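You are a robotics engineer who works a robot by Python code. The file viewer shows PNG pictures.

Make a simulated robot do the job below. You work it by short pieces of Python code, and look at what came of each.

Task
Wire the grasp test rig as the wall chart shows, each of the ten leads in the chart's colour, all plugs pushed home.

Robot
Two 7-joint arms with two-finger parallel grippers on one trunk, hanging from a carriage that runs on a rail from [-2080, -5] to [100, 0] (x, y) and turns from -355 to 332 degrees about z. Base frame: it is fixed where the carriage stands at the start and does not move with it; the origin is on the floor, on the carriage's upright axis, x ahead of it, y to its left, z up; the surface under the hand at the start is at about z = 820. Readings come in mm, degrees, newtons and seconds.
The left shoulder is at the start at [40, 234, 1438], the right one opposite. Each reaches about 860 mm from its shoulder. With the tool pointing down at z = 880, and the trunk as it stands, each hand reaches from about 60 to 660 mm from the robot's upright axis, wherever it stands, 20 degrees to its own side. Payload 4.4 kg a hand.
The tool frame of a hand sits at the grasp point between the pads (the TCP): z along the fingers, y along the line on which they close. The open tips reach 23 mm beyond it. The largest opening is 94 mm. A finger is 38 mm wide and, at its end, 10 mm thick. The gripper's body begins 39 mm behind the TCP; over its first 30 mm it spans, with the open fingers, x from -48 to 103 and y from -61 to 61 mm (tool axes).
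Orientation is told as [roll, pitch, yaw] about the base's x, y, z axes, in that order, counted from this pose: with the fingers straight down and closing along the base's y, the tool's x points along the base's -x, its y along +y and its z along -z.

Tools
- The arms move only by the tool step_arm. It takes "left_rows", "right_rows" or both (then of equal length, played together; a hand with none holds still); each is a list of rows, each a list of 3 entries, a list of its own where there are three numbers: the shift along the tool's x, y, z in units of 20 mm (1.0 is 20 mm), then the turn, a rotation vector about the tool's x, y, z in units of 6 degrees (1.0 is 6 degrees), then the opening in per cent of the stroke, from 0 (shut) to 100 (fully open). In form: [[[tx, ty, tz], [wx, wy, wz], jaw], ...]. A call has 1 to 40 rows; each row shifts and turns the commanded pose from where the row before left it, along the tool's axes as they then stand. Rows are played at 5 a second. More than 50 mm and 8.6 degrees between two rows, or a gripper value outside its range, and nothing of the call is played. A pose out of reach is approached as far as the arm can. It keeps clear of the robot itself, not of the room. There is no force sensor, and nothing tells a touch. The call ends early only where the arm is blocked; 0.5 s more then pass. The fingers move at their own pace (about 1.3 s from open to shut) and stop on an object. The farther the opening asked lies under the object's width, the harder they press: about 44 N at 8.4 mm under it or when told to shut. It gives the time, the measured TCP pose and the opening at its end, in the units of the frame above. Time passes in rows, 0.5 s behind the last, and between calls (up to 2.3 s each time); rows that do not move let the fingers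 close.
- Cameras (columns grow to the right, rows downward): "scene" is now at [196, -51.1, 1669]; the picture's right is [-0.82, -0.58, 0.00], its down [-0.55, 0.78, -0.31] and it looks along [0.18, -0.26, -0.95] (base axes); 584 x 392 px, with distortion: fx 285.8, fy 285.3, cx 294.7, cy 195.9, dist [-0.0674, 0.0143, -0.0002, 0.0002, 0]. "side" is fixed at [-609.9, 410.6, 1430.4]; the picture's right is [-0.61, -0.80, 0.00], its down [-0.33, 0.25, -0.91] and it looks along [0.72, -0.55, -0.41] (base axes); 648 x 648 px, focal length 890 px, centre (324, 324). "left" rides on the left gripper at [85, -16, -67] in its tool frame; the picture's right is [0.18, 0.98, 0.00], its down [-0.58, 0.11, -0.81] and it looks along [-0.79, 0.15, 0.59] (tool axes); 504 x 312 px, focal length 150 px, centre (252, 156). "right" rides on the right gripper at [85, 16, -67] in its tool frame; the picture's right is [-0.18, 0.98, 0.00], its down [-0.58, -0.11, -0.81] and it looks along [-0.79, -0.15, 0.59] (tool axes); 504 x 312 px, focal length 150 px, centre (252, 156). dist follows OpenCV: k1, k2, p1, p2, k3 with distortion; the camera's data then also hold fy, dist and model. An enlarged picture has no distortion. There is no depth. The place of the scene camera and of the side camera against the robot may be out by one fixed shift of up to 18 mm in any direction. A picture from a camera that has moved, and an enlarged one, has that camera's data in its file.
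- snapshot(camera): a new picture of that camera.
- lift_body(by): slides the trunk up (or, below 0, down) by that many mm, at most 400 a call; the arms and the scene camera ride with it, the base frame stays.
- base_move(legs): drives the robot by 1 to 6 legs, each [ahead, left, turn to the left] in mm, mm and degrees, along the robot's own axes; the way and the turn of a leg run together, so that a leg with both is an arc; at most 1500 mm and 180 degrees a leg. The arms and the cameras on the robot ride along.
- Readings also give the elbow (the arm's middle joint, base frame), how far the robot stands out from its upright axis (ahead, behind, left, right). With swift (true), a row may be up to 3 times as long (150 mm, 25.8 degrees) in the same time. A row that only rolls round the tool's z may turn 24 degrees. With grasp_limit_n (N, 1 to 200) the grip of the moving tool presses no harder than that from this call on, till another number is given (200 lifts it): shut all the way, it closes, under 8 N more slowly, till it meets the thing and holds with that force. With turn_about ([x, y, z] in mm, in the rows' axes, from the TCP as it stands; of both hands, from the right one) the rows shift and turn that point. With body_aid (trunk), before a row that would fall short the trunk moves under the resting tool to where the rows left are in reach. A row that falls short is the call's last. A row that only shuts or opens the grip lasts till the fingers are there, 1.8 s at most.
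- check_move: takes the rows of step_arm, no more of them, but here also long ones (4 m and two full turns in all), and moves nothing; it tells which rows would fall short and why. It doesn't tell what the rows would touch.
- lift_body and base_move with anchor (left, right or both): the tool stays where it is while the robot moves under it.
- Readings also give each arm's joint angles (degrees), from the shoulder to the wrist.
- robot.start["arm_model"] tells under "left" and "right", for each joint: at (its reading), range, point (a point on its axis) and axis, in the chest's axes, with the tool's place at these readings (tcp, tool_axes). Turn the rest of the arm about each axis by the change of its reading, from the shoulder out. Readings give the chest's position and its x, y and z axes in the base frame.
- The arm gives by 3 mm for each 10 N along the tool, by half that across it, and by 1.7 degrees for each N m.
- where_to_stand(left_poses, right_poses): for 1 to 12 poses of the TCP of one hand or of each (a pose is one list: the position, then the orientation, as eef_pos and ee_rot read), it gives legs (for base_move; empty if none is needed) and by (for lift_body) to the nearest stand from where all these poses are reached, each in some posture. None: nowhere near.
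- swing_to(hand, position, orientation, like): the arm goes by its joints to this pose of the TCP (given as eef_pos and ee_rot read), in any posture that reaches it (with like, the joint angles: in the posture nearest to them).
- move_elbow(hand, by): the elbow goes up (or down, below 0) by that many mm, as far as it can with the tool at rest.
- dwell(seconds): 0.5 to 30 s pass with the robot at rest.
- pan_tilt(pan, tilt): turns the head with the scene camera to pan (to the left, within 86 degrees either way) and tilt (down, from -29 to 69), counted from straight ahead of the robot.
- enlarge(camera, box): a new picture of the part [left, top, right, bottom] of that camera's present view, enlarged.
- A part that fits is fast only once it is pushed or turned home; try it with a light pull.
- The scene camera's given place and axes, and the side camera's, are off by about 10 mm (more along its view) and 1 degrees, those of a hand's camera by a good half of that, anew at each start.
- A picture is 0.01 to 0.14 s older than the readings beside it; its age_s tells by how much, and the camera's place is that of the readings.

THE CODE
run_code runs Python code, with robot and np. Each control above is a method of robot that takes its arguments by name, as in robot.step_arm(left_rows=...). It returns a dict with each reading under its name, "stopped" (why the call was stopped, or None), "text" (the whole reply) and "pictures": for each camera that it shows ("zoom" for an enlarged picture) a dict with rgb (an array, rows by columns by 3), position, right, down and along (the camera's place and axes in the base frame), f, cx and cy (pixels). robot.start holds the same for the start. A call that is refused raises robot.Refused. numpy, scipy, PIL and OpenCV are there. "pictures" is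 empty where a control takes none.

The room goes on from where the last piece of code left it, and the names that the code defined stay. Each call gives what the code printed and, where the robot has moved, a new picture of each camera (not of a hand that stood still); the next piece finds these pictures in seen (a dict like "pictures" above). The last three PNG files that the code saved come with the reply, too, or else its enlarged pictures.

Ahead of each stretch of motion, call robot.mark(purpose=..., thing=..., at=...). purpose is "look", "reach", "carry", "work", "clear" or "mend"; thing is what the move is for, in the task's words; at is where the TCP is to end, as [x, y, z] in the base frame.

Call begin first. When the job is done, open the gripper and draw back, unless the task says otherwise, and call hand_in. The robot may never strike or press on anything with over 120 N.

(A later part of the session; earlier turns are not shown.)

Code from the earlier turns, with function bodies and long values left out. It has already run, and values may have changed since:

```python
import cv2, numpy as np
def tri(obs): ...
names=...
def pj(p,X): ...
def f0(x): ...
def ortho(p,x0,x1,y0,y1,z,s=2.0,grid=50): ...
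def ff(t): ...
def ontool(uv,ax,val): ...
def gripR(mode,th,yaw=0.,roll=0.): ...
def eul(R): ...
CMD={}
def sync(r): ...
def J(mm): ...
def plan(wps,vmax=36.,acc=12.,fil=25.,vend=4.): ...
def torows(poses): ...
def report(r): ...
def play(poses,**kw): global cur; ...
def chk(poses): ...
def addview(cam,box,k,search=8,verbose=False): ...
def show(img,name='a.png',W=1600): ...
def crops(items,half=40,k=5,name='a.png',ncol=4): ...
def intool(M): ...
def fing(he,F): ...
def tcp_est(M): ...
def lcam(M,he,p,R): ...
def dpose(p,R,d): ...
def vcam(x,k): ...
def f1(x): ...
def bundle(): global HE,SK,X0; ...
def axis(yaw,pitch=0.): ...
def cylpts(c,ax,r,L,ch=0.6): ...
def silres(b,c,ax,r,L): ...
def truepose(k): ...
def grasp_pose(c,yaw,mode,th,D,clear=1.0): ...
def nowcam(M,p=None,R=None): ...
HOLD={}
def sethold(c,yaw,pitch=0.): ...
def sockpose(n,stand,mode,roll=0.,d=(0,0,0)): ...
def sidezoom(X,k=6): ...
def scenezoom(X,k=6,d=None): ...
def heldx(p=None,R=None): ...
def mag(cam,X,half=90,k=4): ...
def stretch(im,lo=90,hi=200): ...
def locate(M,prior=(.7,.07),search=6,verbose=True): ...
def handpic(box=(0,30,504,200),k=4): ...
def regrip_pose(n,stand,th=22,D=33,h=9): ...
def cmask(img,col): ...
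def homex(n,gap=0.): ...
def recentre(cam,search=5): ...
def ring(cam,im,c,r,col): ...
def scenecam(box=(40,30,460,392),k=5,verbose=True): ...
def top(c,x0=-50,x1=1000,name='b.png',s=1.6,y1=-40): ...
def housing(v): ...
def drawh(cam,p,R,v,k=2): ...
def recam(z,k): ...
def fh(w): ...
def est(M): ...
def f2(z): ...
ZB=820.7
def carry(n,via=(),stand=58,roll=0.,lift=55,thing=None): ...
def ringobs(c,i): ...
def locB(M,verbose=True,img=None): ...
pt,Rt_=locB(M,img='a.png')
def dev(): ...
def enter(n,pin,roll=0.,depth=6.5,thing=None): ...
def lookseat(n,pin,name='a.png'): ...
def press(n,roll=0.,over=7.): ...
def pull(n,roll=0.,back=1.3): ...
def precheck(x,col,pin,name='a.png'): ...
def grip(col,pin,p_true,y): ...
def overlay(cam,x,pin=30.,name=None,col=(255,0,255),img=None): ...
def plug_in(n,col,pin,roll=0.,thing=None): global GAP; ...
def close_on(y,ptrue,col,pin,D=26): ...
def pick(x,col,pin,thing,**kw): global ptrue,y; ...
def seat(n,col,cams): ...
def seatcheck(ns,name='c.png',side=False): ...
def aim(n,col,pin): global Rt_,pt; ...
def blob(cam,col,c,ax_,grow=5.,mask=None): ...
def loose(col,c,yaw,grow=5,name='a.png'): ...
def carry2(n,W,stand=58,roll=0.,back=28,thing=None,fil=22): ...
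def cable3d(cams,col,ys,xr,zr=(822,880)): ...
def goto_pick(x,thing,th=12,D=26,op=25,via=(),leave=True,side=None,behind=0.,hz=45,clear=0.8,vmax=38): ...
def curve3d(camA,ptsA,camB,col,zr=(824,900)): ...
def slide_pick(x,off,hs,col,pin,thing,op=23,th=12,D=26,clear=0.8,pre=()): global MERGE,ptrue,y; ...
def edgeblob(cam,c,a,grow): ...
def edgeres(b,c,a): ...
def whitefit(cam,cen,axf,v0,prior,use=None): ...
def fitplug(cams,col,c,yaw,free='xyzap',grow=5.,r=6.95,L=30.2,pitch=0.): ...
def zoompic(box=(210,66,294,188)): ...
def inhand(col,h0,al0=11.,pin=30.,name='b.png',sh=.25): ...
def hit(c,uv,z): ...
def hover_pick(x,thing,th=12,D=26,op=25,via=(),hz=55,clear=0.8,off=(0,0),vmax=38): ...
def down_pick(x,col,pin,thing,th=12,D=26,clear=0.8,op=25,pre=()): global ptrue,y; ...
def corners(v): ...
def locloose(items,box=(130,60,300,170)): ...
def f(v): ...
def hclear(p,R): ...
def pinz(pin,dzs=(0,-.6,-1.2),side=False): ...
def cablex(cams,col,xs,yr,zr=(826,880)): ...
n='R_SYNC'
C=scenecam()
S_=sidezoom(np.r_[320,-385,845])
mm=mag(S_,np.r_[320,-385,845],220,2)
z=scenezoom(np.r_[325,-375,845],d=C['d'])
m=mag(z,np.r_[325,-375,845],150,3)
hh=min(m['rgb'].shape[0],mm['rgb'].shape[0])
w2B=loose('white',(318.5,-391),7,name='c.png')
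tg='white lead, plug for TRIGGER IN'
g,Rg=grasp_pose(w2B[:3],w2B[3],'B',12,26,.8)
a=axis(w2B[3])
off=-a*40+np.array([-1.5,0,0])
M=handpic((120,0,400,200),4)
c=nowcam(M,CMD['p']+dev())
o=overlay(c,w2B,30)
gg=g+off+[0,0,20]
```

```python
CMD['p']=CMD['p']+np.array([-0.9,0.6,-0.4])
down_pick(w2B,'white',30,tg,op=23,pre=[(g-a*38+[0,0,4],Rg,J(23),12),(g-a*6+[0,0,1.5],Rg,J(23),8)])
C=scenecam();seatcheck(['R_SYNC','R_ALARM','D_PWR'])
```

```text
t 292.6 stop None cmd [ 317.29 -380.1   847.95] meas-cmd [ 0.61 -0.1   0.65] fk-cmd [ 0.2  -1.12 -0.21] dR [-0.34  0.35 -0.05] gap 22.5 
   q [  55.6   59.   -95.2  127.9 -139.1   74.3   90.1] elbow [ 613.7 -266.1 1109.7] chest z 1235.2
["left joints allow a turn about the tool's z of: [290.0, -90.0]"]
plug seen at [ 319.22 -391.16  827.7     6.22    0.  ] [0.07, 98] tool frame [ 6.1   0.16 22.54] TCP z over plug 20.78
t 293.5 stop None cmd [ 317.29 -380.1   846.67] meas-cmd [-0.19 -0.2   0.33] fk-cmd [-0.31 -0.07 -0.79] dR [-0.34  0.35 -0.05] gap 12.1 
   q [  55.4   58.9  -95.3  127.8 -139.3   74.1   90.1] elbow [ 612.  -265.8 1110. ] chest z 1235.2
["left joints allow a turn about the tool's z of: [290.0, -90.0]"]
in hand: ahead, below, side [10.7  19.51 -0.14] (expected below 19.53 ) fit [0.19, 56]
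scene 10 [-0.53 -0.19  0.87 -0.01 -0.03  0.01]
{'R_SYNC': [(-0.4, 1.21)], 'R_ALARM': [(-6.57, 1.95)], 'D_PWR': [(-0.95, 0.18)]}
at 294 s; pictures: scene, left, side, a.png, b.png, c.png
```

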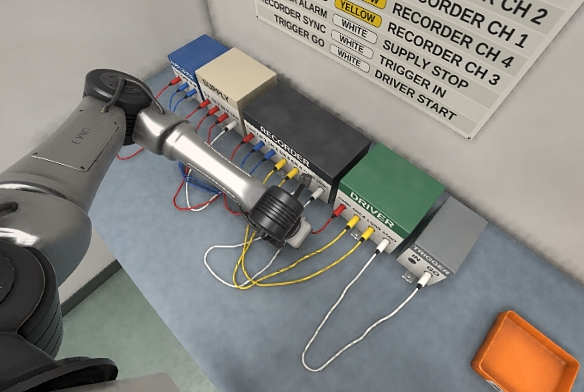

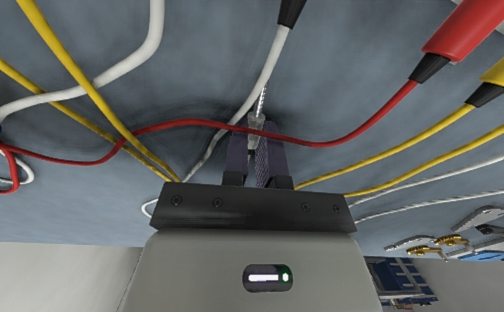

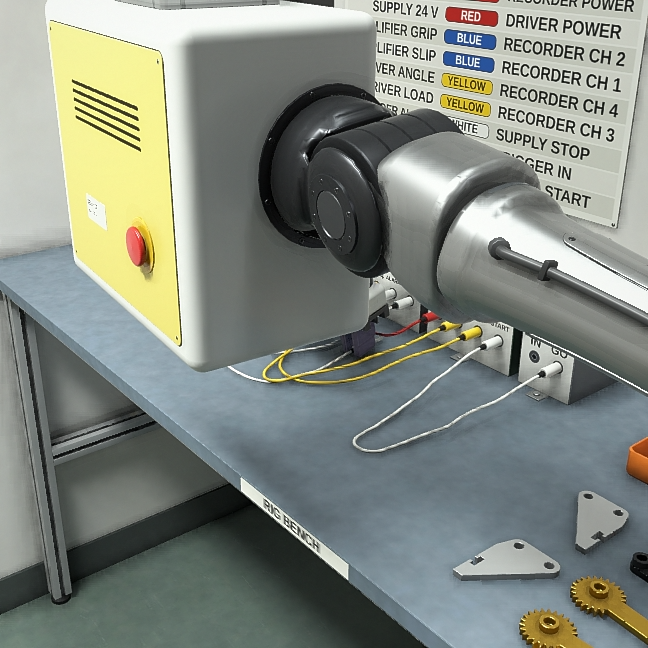

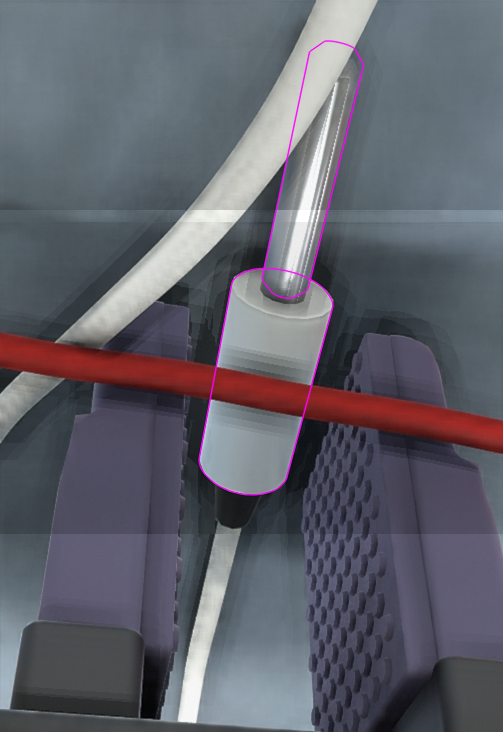

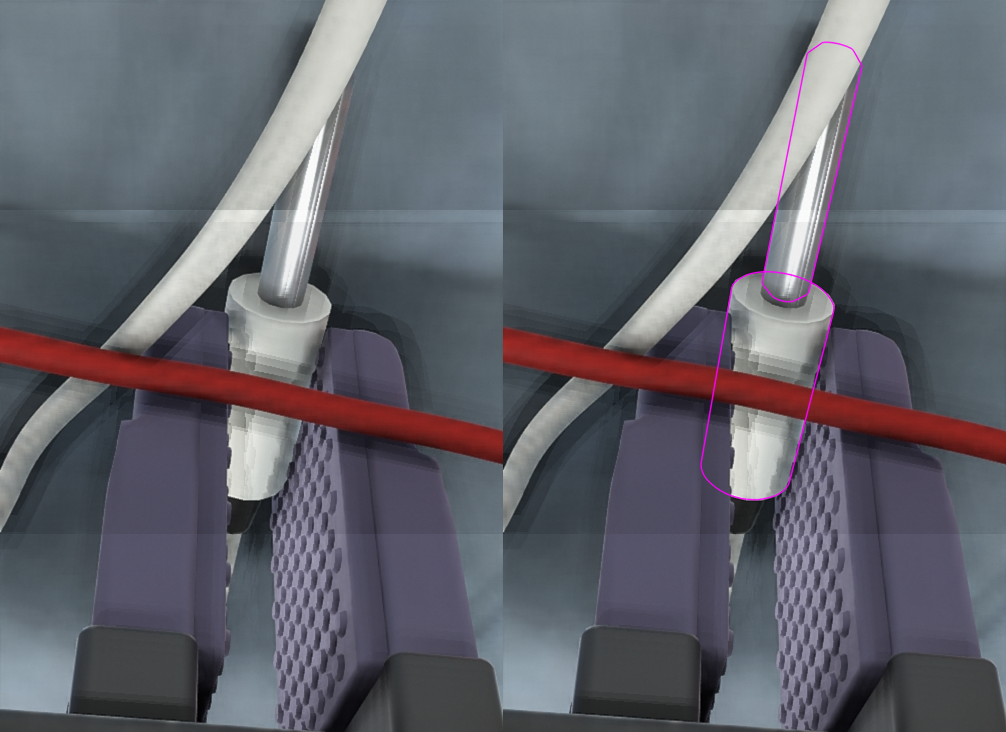

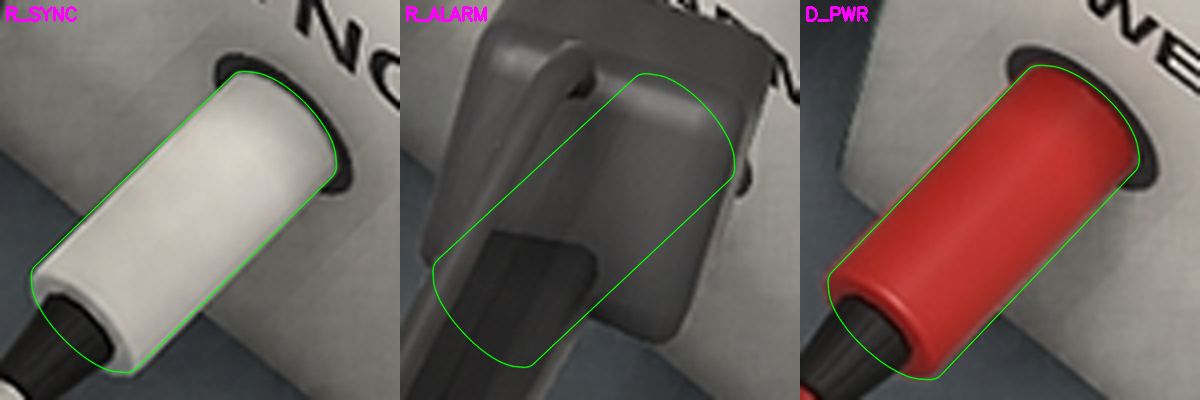

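```python
n='T_IN';g=CMD['p'].copy();Rg=CMD['R'].copy()
carry2(n,[(np.array([303,-328,857]),gripR('B',12,3),16),((286,-324,908),None,18),((190,-345,928),None,26),((86,-376,906),None,22)],back=20,thing=tg,fil=20)
C=scenecam();top(C)
aim(n,'white',30)
```

```text
t 298.0 stop None cmd [  81.13 -415.99  890.21] meas-cmd [-0.43 -1.41  0.99] fk-cmd [-0.1  -1.52  0.07] dR [-0.    0.39  0.11] gap 12.1 
   q [  62.    21.9  -90.8  111.7 -130.3   90.1   95.7] elbow [ 409.9 -387.2 1067. ] chest z 1236.8
["left joints allow a turn about the tool's z of: [300.0, -110.0]"]
scene 5 [-0.45  0.1   0.09 -0.02 -0.03  0.04]
locB ['T_IN'] [] true-cmd [-0.   -1.23  0.79] [0.01 0.38 0.11] true-read [ 0.06  0.08 -0.01] +- [0.13 0.05 0.49] res [-0.  0.]
in hand: ahead, below, side [10.67 19.5  -0.19] (expected below 19.51 ) fit [0.15, 60]
recentre 1 [0.06 0.3 ]
at 298 s; pictures: scene, left, side, b.png, a.png, c.png
```

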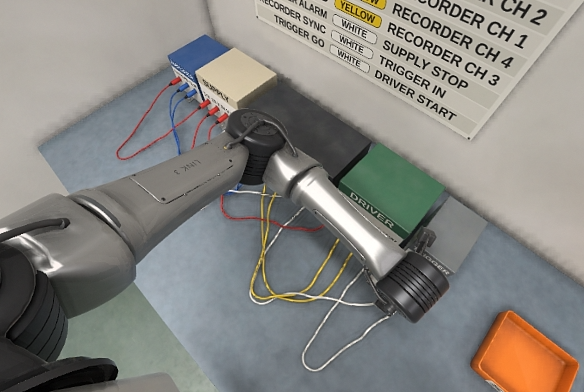

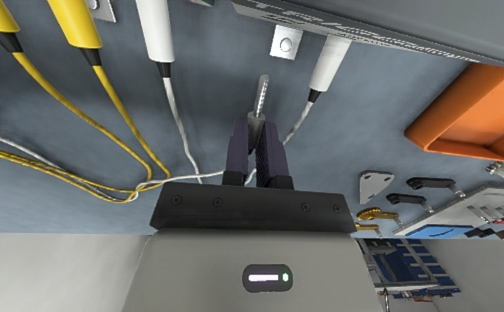

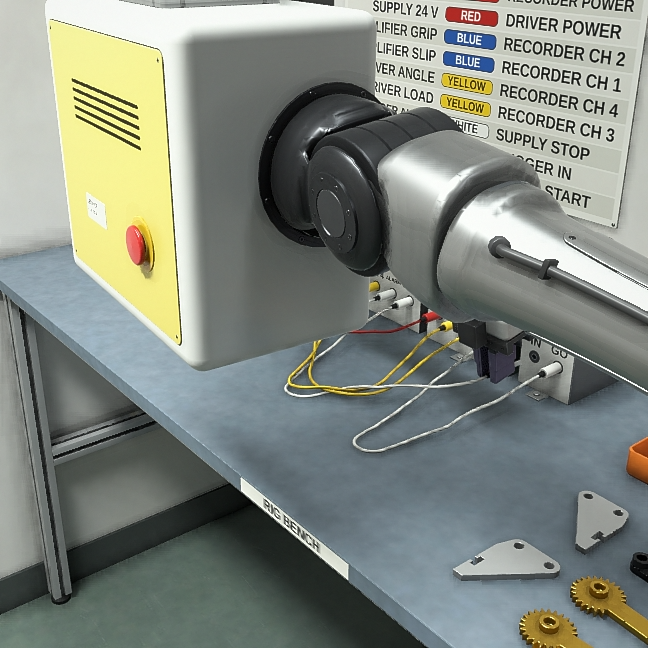

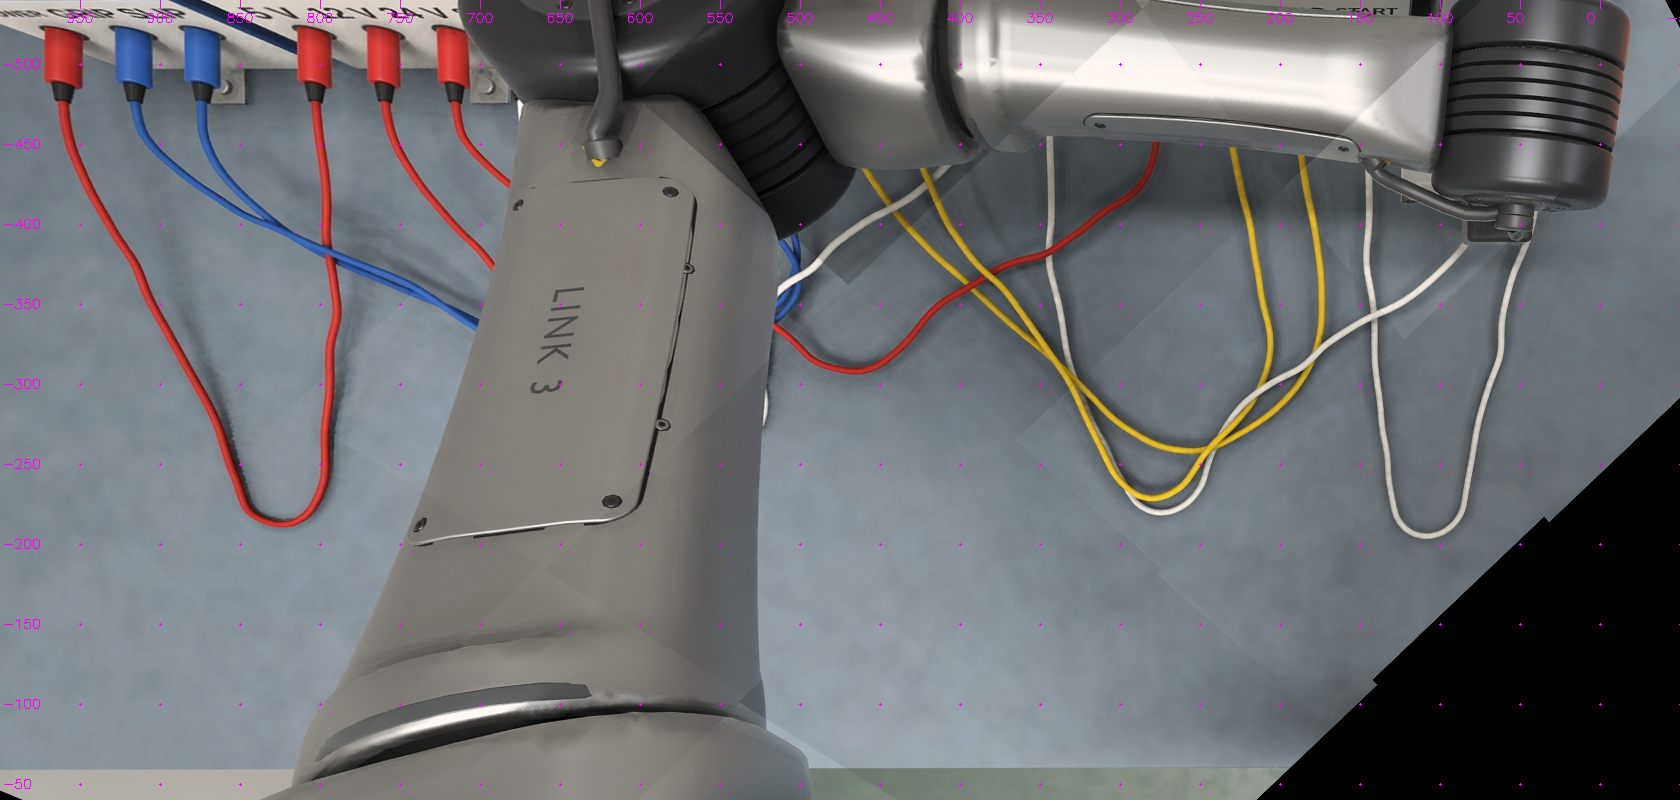

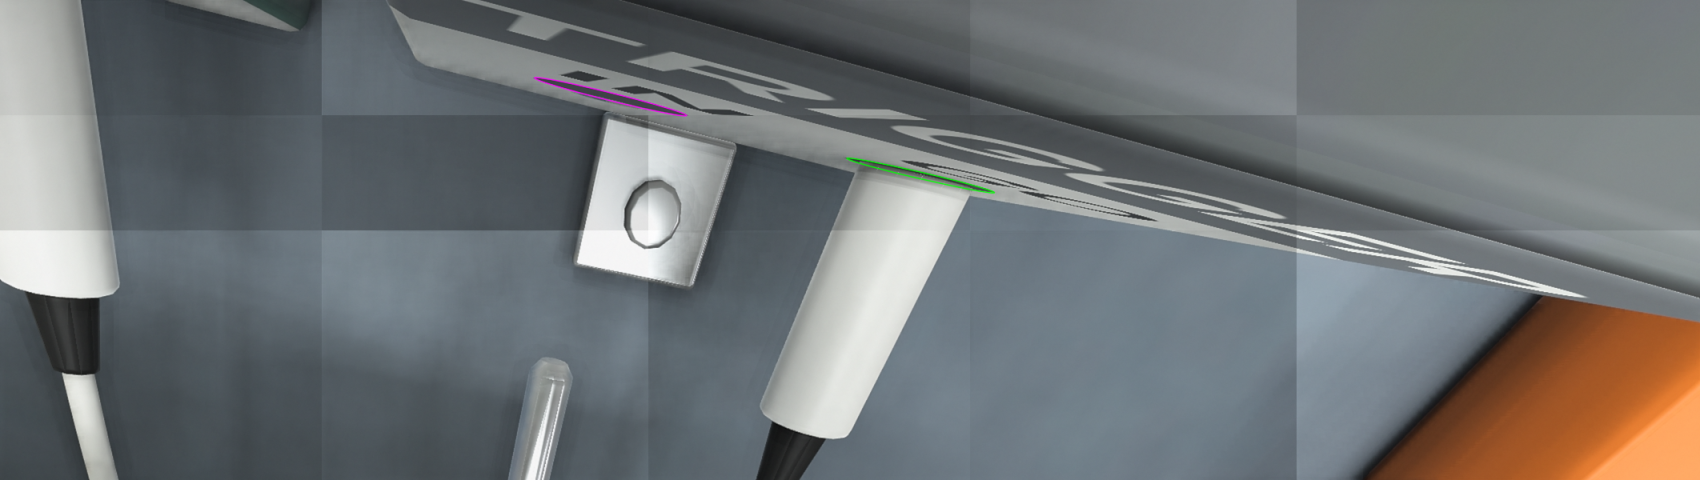

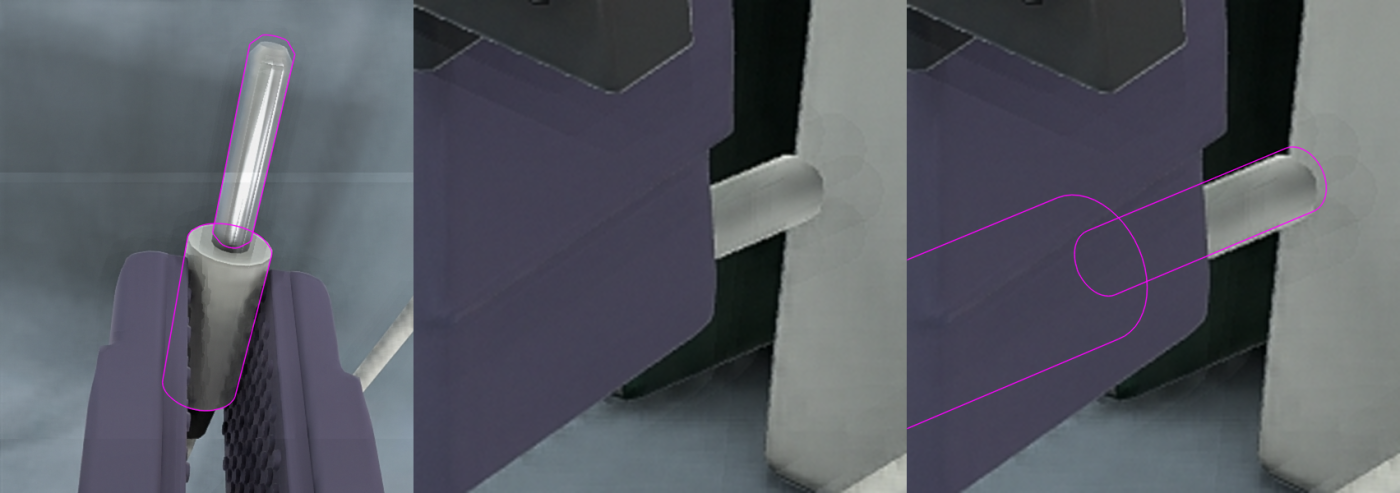

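```python
HOLD['c']=HOLD['c']+Rt_.T@np.array([0,0.3,-.25])
print(plug_in(n,'white',30,thing=tg))
```

```text
t 300.0 stop None cmd [  81.15 -450.82  890.45] meas-cmd [0.65 0.12 0.15] fk-cmd [-0.24 -0.07 -0.32] dR [ 0.   -0.39  0.08] gap 12.1 
   q [  63.3   21.4  -89.8  106.1 -128.6   88.3   90.8] elbow [ 404.3 -391.  1077.7] chest z 1236.8
["left joints allow a turn about the tool's z of: [290.0, -110.0]"]
give [0.74 0.16 0.24]
t 301.7 stop None cmd [  81.2  -481.32  890.45] meas-cmd [ 0.4   6.22 -0.35] fk-cmd [-0.96  6.27  0.2 ] dR [ 0.7  -0.49 -0.1 ] gap 12.1 
   q [  64.2   20.9  -88.7  101.4 -126.7   86.6   86.6] elbow [ 401.1 -395.4 1081.7] chest z 1236.9
["left joints allow a turn about the tool's z of: [280.0, -120.0]"]
give [0.21 6.23 0.46] => gap -0.77
recentre 0 
t 302.3 stop None cmd [  81.19 -473.79  890.45] meas-cmd [ 0.31 -1.11 -0.55] fk-cmd [ 0.01 -2.11  0.47] dR [ 0.1  -0.39 -0.12] gap 12.1 
   q [  64.    21.   -88.9  101.9 -127.4   86.8   87.2] elbow [ 400.3 -392.5 1079.1] chest z 1237.6
["left joints allow a turn about the tool's z of: [280.0, -120.0]"]
moved on pull [-0.15  0.13 -0.08]
True
at 302 s; pictures: scene, left, side, a.png
```

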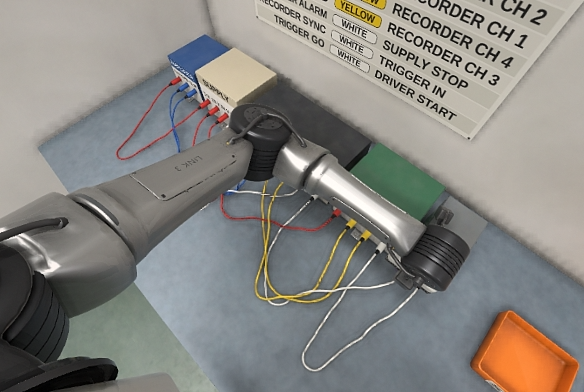

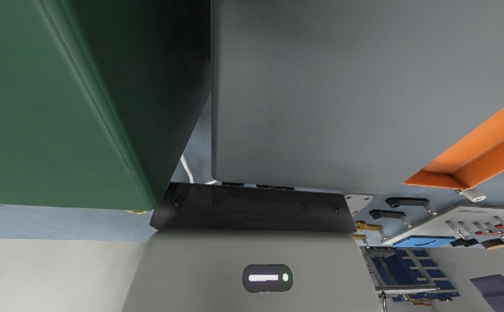

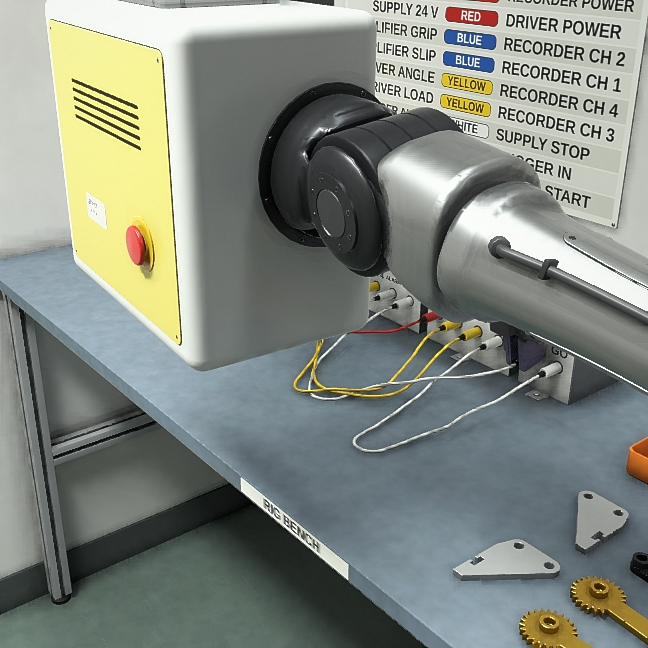

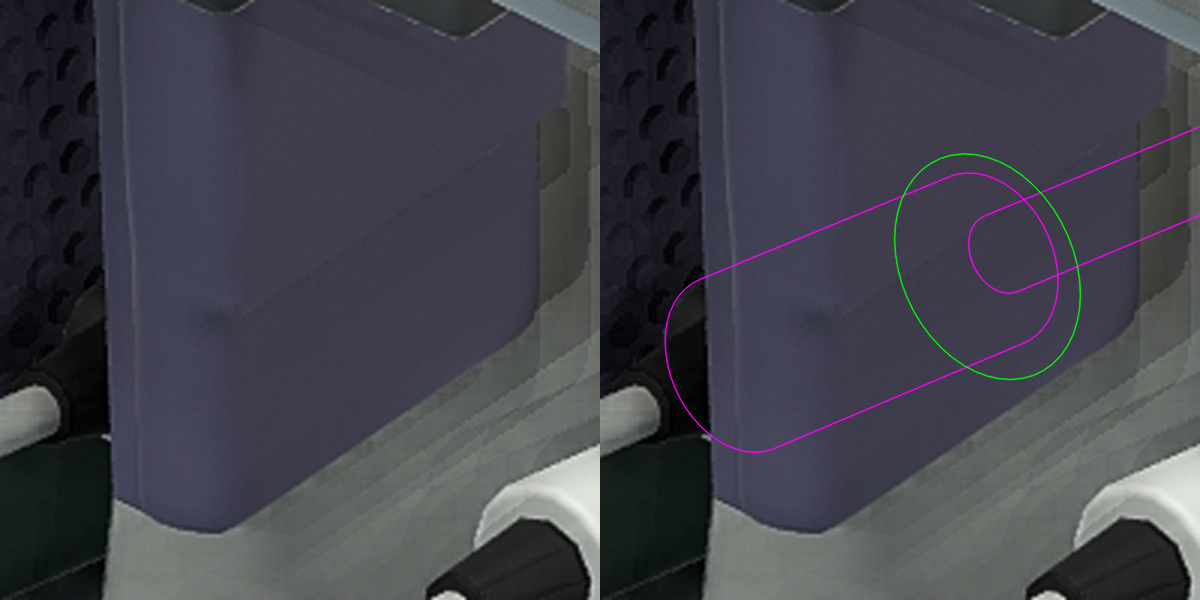

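```python
p0,R0=CMD['p'].copy(),CMD['R'].copy();CMD['jaw']=J(22);up=-R0[:,2];end=np.array([240,-280,935.])
ps=[(p0,R0,J(22))]+plan([(p0+up*30+[0,8,0],R0,J(22),14),(p0+up*46+[14,62,0],R0,J(30),28),(end,R0,100.)],fil=22,vend=3,vmax=36)
t=robot.check_move(left_rows=torows(ps))['text'];assert 'every row is in reach' in t,t
robot.mark(purpose='clear',thing='wired test rig',at=end.tolist());play(ps)
C=scenecam();top(C);seatcheck(list(names));show(C['rgb'],'a.png',1700)
```

```text
Traceback (most recent call last):
  File "code143", line 4, in <module>
    t=robot.check_move(left_rows=torows(ps))['text'];assert 'every row is in reach' in t,t
                                                            ^^^^^^^^^^^^^^^^^^^^^^^^^^^^
AssertionError: left hand would fall short: row 11, 12, 13 (row 11: joint 4 at its end (1 is at the shoulder); short by 10.0 mm and 0.0 degrees; the last pose is in reach with the trunk moved by 50.0 mm; with body_aid the robot looks for a place from which the rows are in reach)
at 302 s; pictures: scene, side
```

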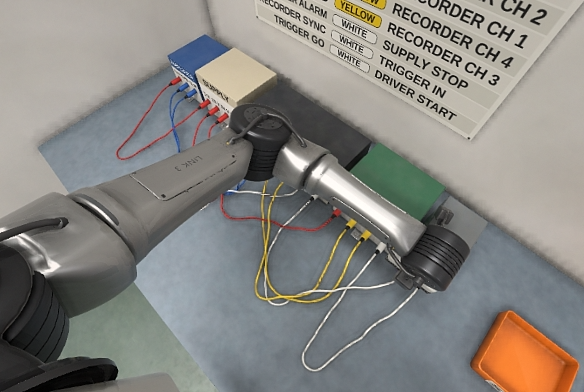

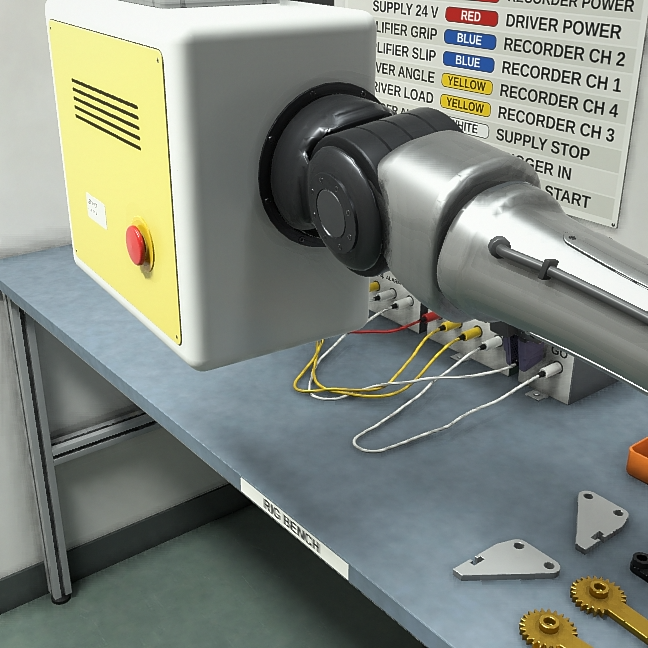

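```python
for end in ([200,-300,940.],[180,-305,940.],[160,-305,940.],[160,-320,940.]):
    end=np.array(end)
    ps=[(p0,R0,J(22))]+plan([(p0+up*30+[0,8,0],R0,J(22),14),(p0+up*46+[10,62,0],R0,J(30),28),(end,R0,100.)],fil=22,vend=3,vmax=36)
    t=robot.check_move(left_rows=torows(ps))['text'];print(end,t[:80])
    if 'every row is in reach' in t: break
assert 'every row is in reach' in t
robot.mark(purpose='clear',thing='wired test rig',at=end.tolist());play(ps)
C=scenecam();top(C);seatcheck(list(names));show(C['rgb'],'a.png',1700)
```

```text
[ 200. -300.  940.] left hand would fall short: row 12 (row 12: joint 4 at its end (1 is at the shou
[ 180. -305.  940.] every row is in reach
t 305.6 stop None cmd [ 180. -305.  940.] meas-cmd [-0.4  0.4 -0.1] fk-cmd [-0.06  0.76  0.92] dR [-0.2  -0.1  -0.08] gap 93.6 
   q [  60.6   35.6  -93.   141.9 -132.4  100.5  108.7] elbow [ 493.2 -356.2 1079.2] chest z 1239.1
["left joints allow a turn about the tool's z of: [320.0, -80.0]"]
scene 6 [-0.55 -0.24  0.75 -0.01 -0.02  0.01]
{'A_PWR': [(-0.59, 0.1)], 'A_GRIP': [(-0.61, 0.19)], 'A_SLIP': [], 'S_5': [], 'S_12': [], 'S_24': [], 'S_STOP': [(-6.28, 2.66)], 'R_PWR': [(-1.01, 0.23)], 'R_1': [(-0.67, 0.55)], 'R_2': [(-0.68, 0.47)], 'R_3': [(-0.15, 0.55)], 'R_4': [(-0.29, 0.53)], 'R_ALARM': [(-0.25, 0.81)], 'R_SYNC': [(-0.21, 1.09)], 'D_PWR': [(-0.99, 0.18)], 'D_ANGLE': [(-1.34, 0.32)], 'D_LOAD': [(-0.23, 0.55)], 'D_START': [(-0.41, 1.07)], 'T_IN': [(-0.72, 1.17)], 'T_GO': [(-0.28, 1.27)]}
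at 306 s; pictures: scene, left, side, b.png, c.png, a.png
```

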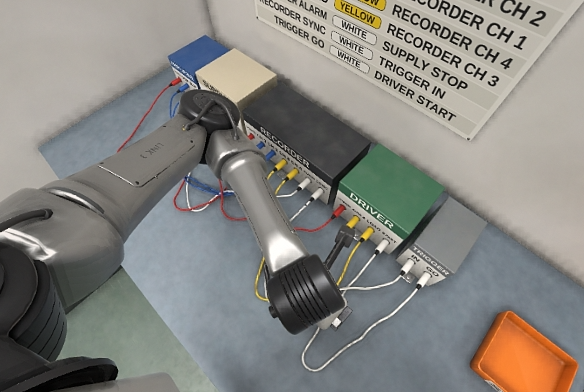

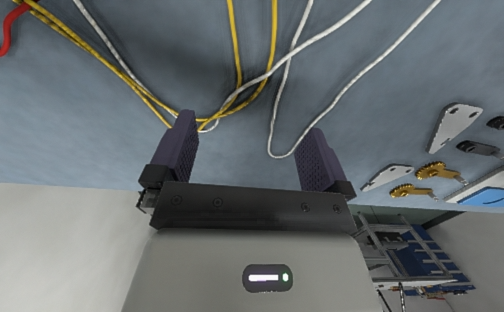

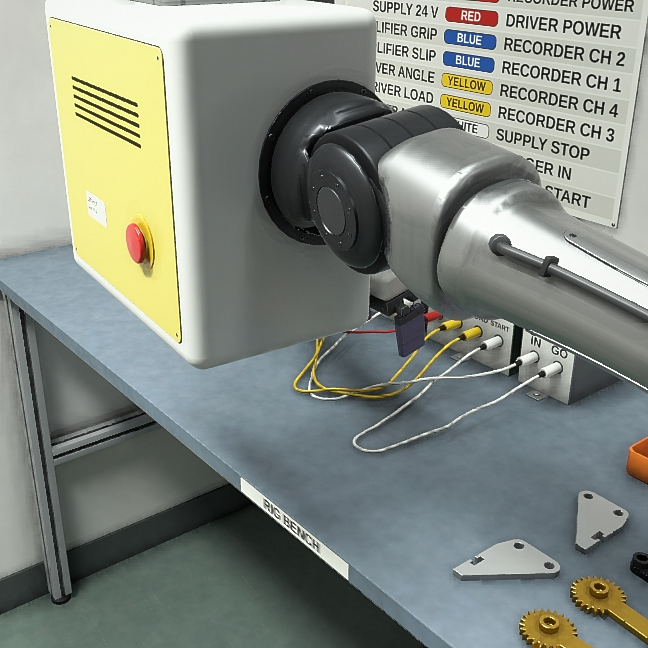

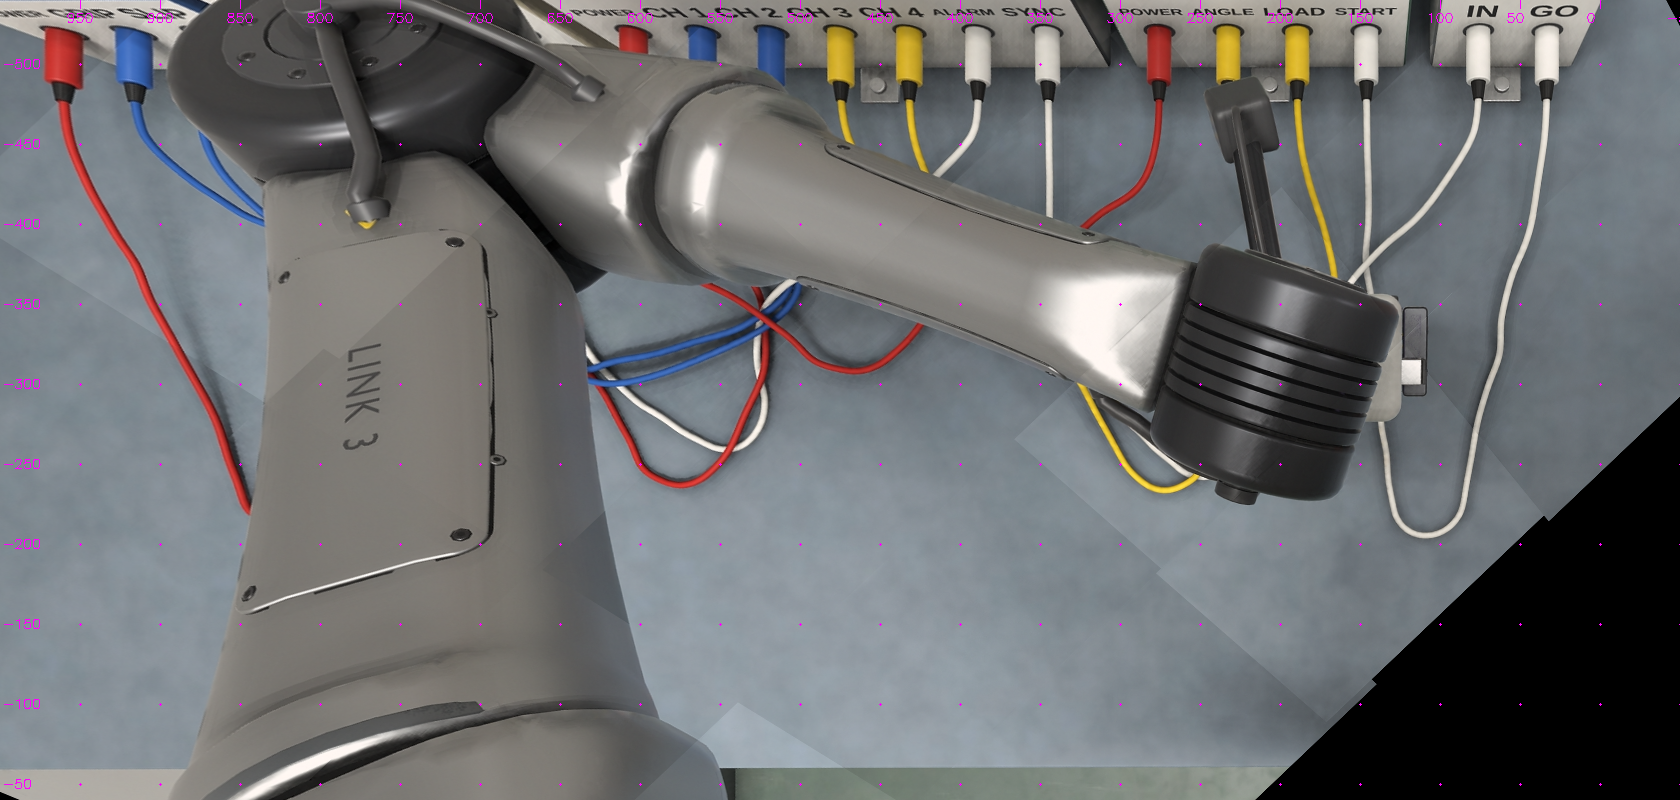

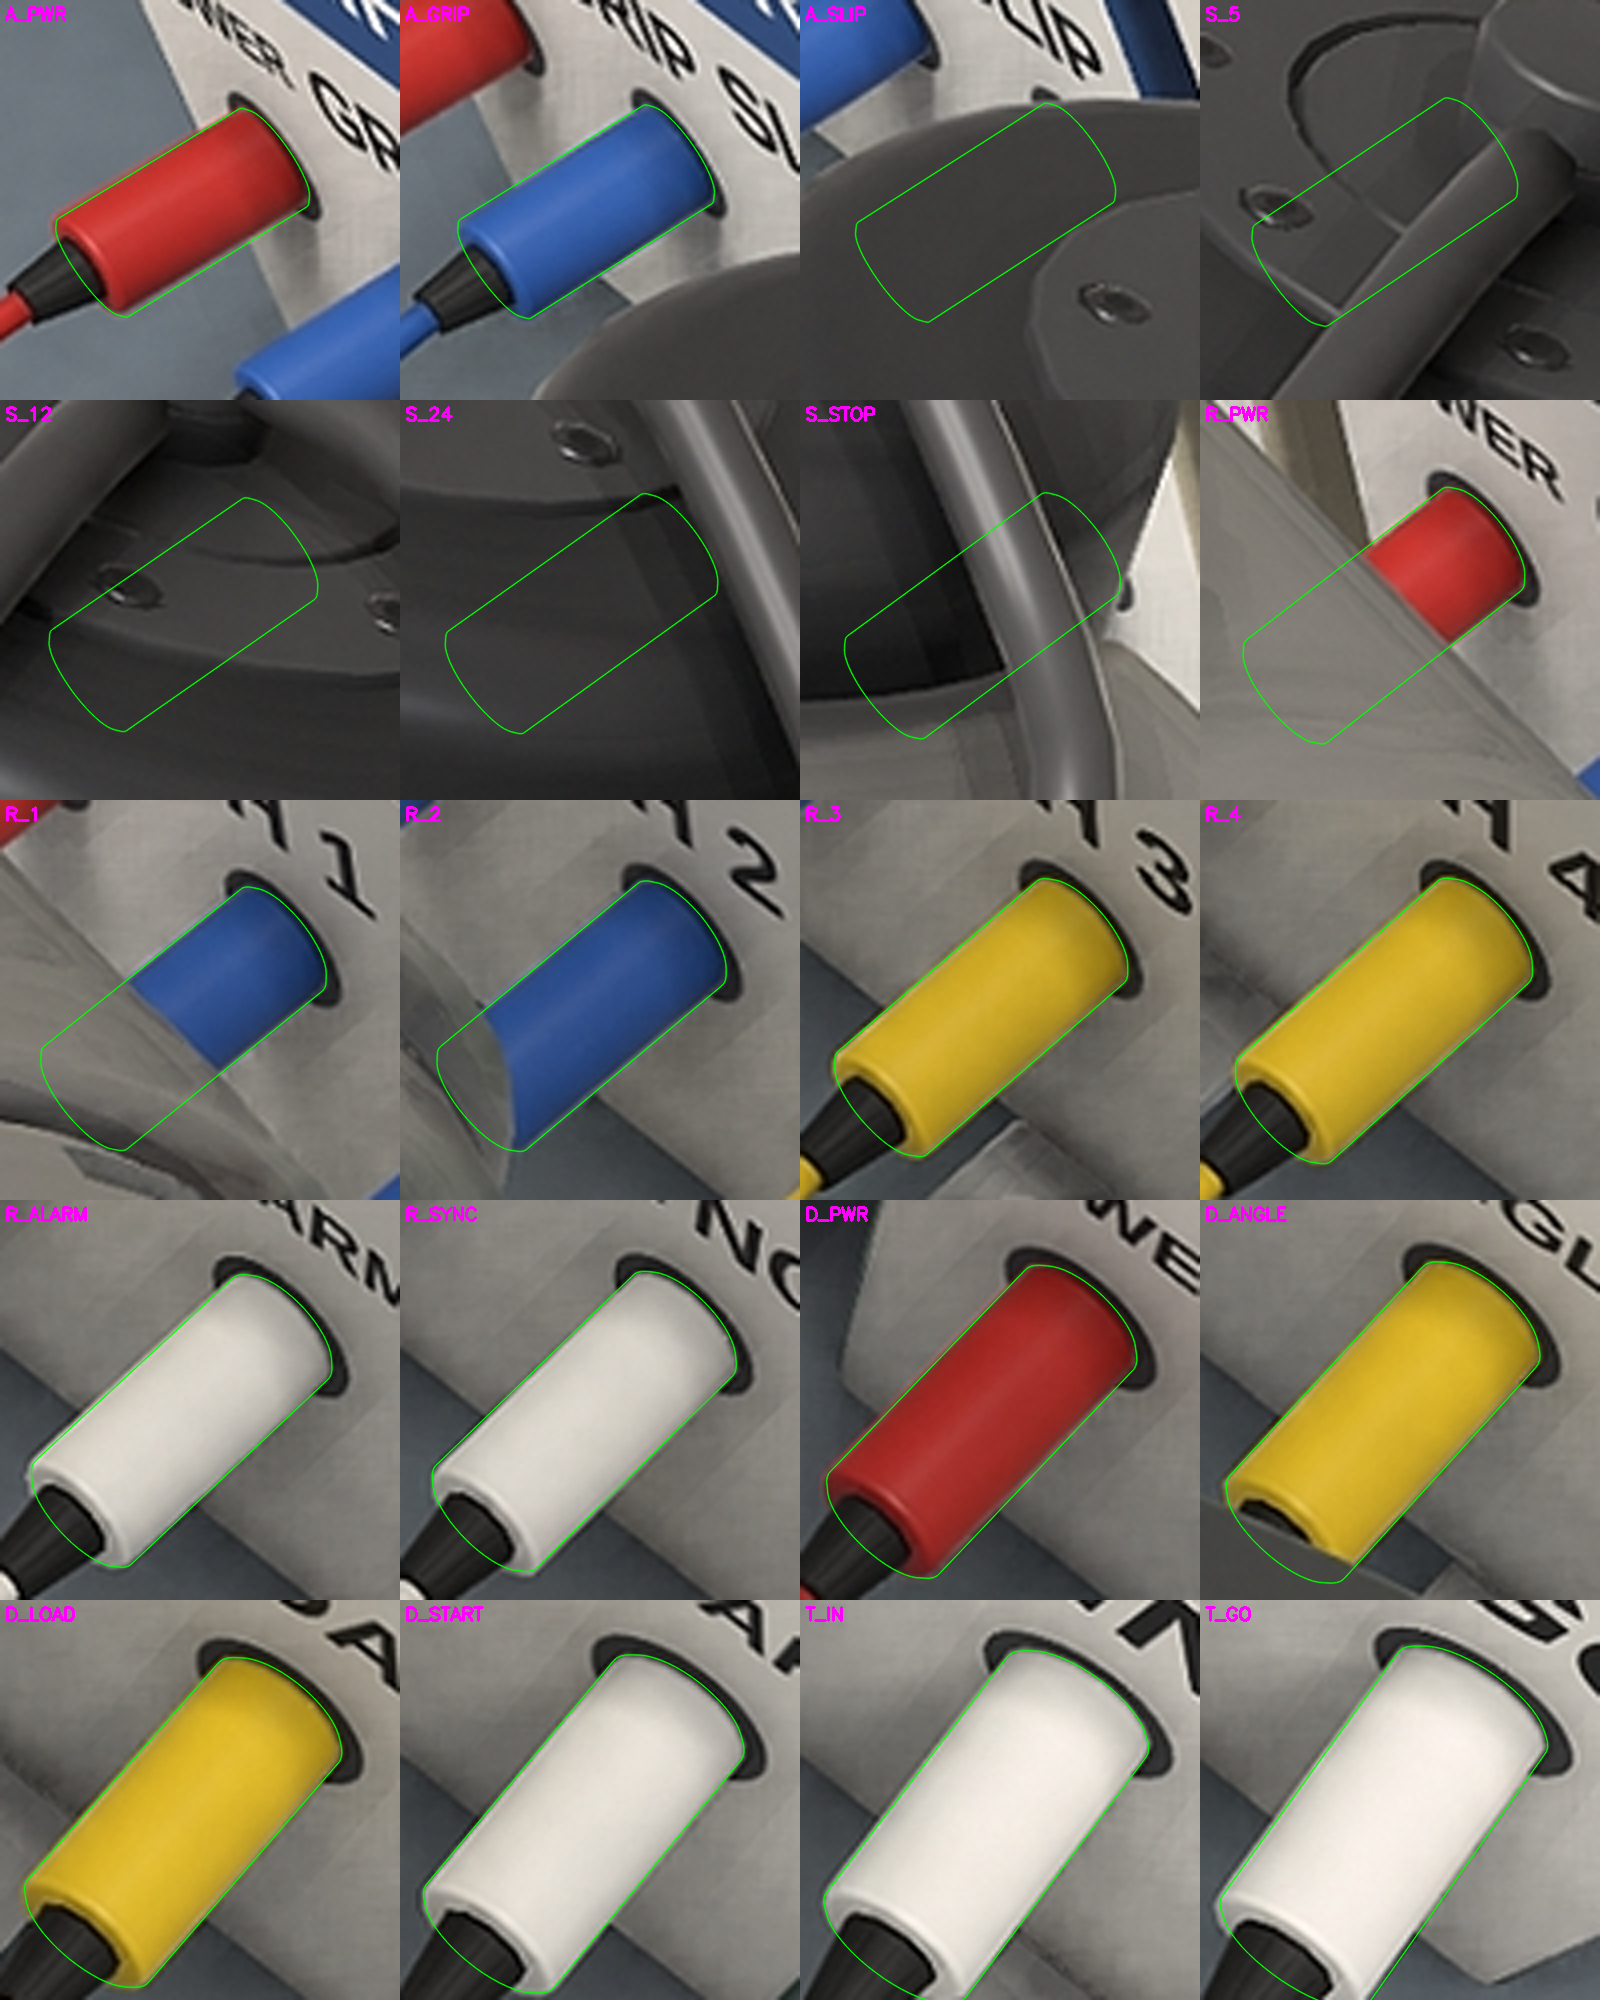

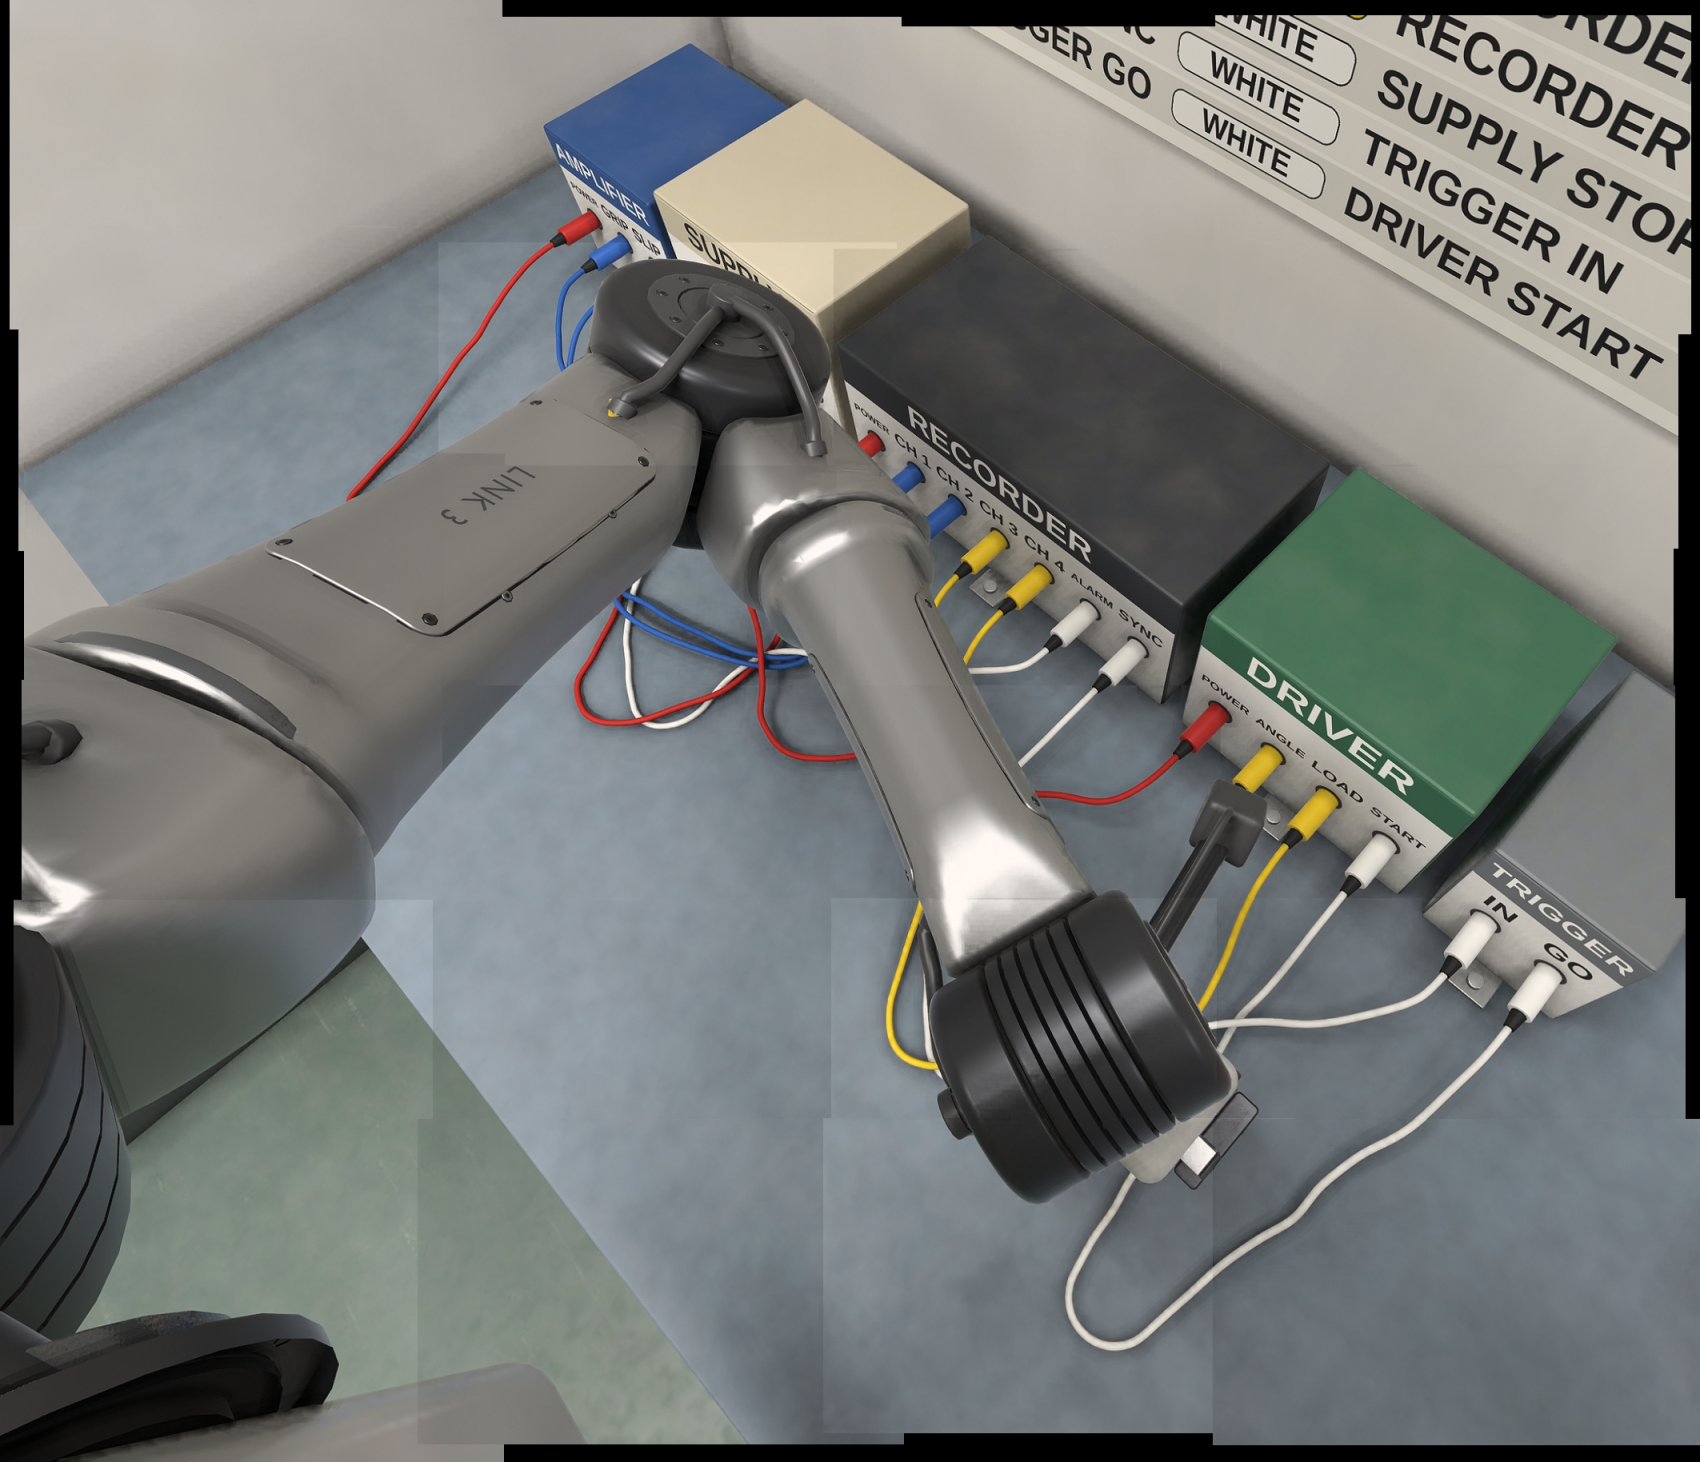

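Request:
hand_in()

```text
Handed in.
```

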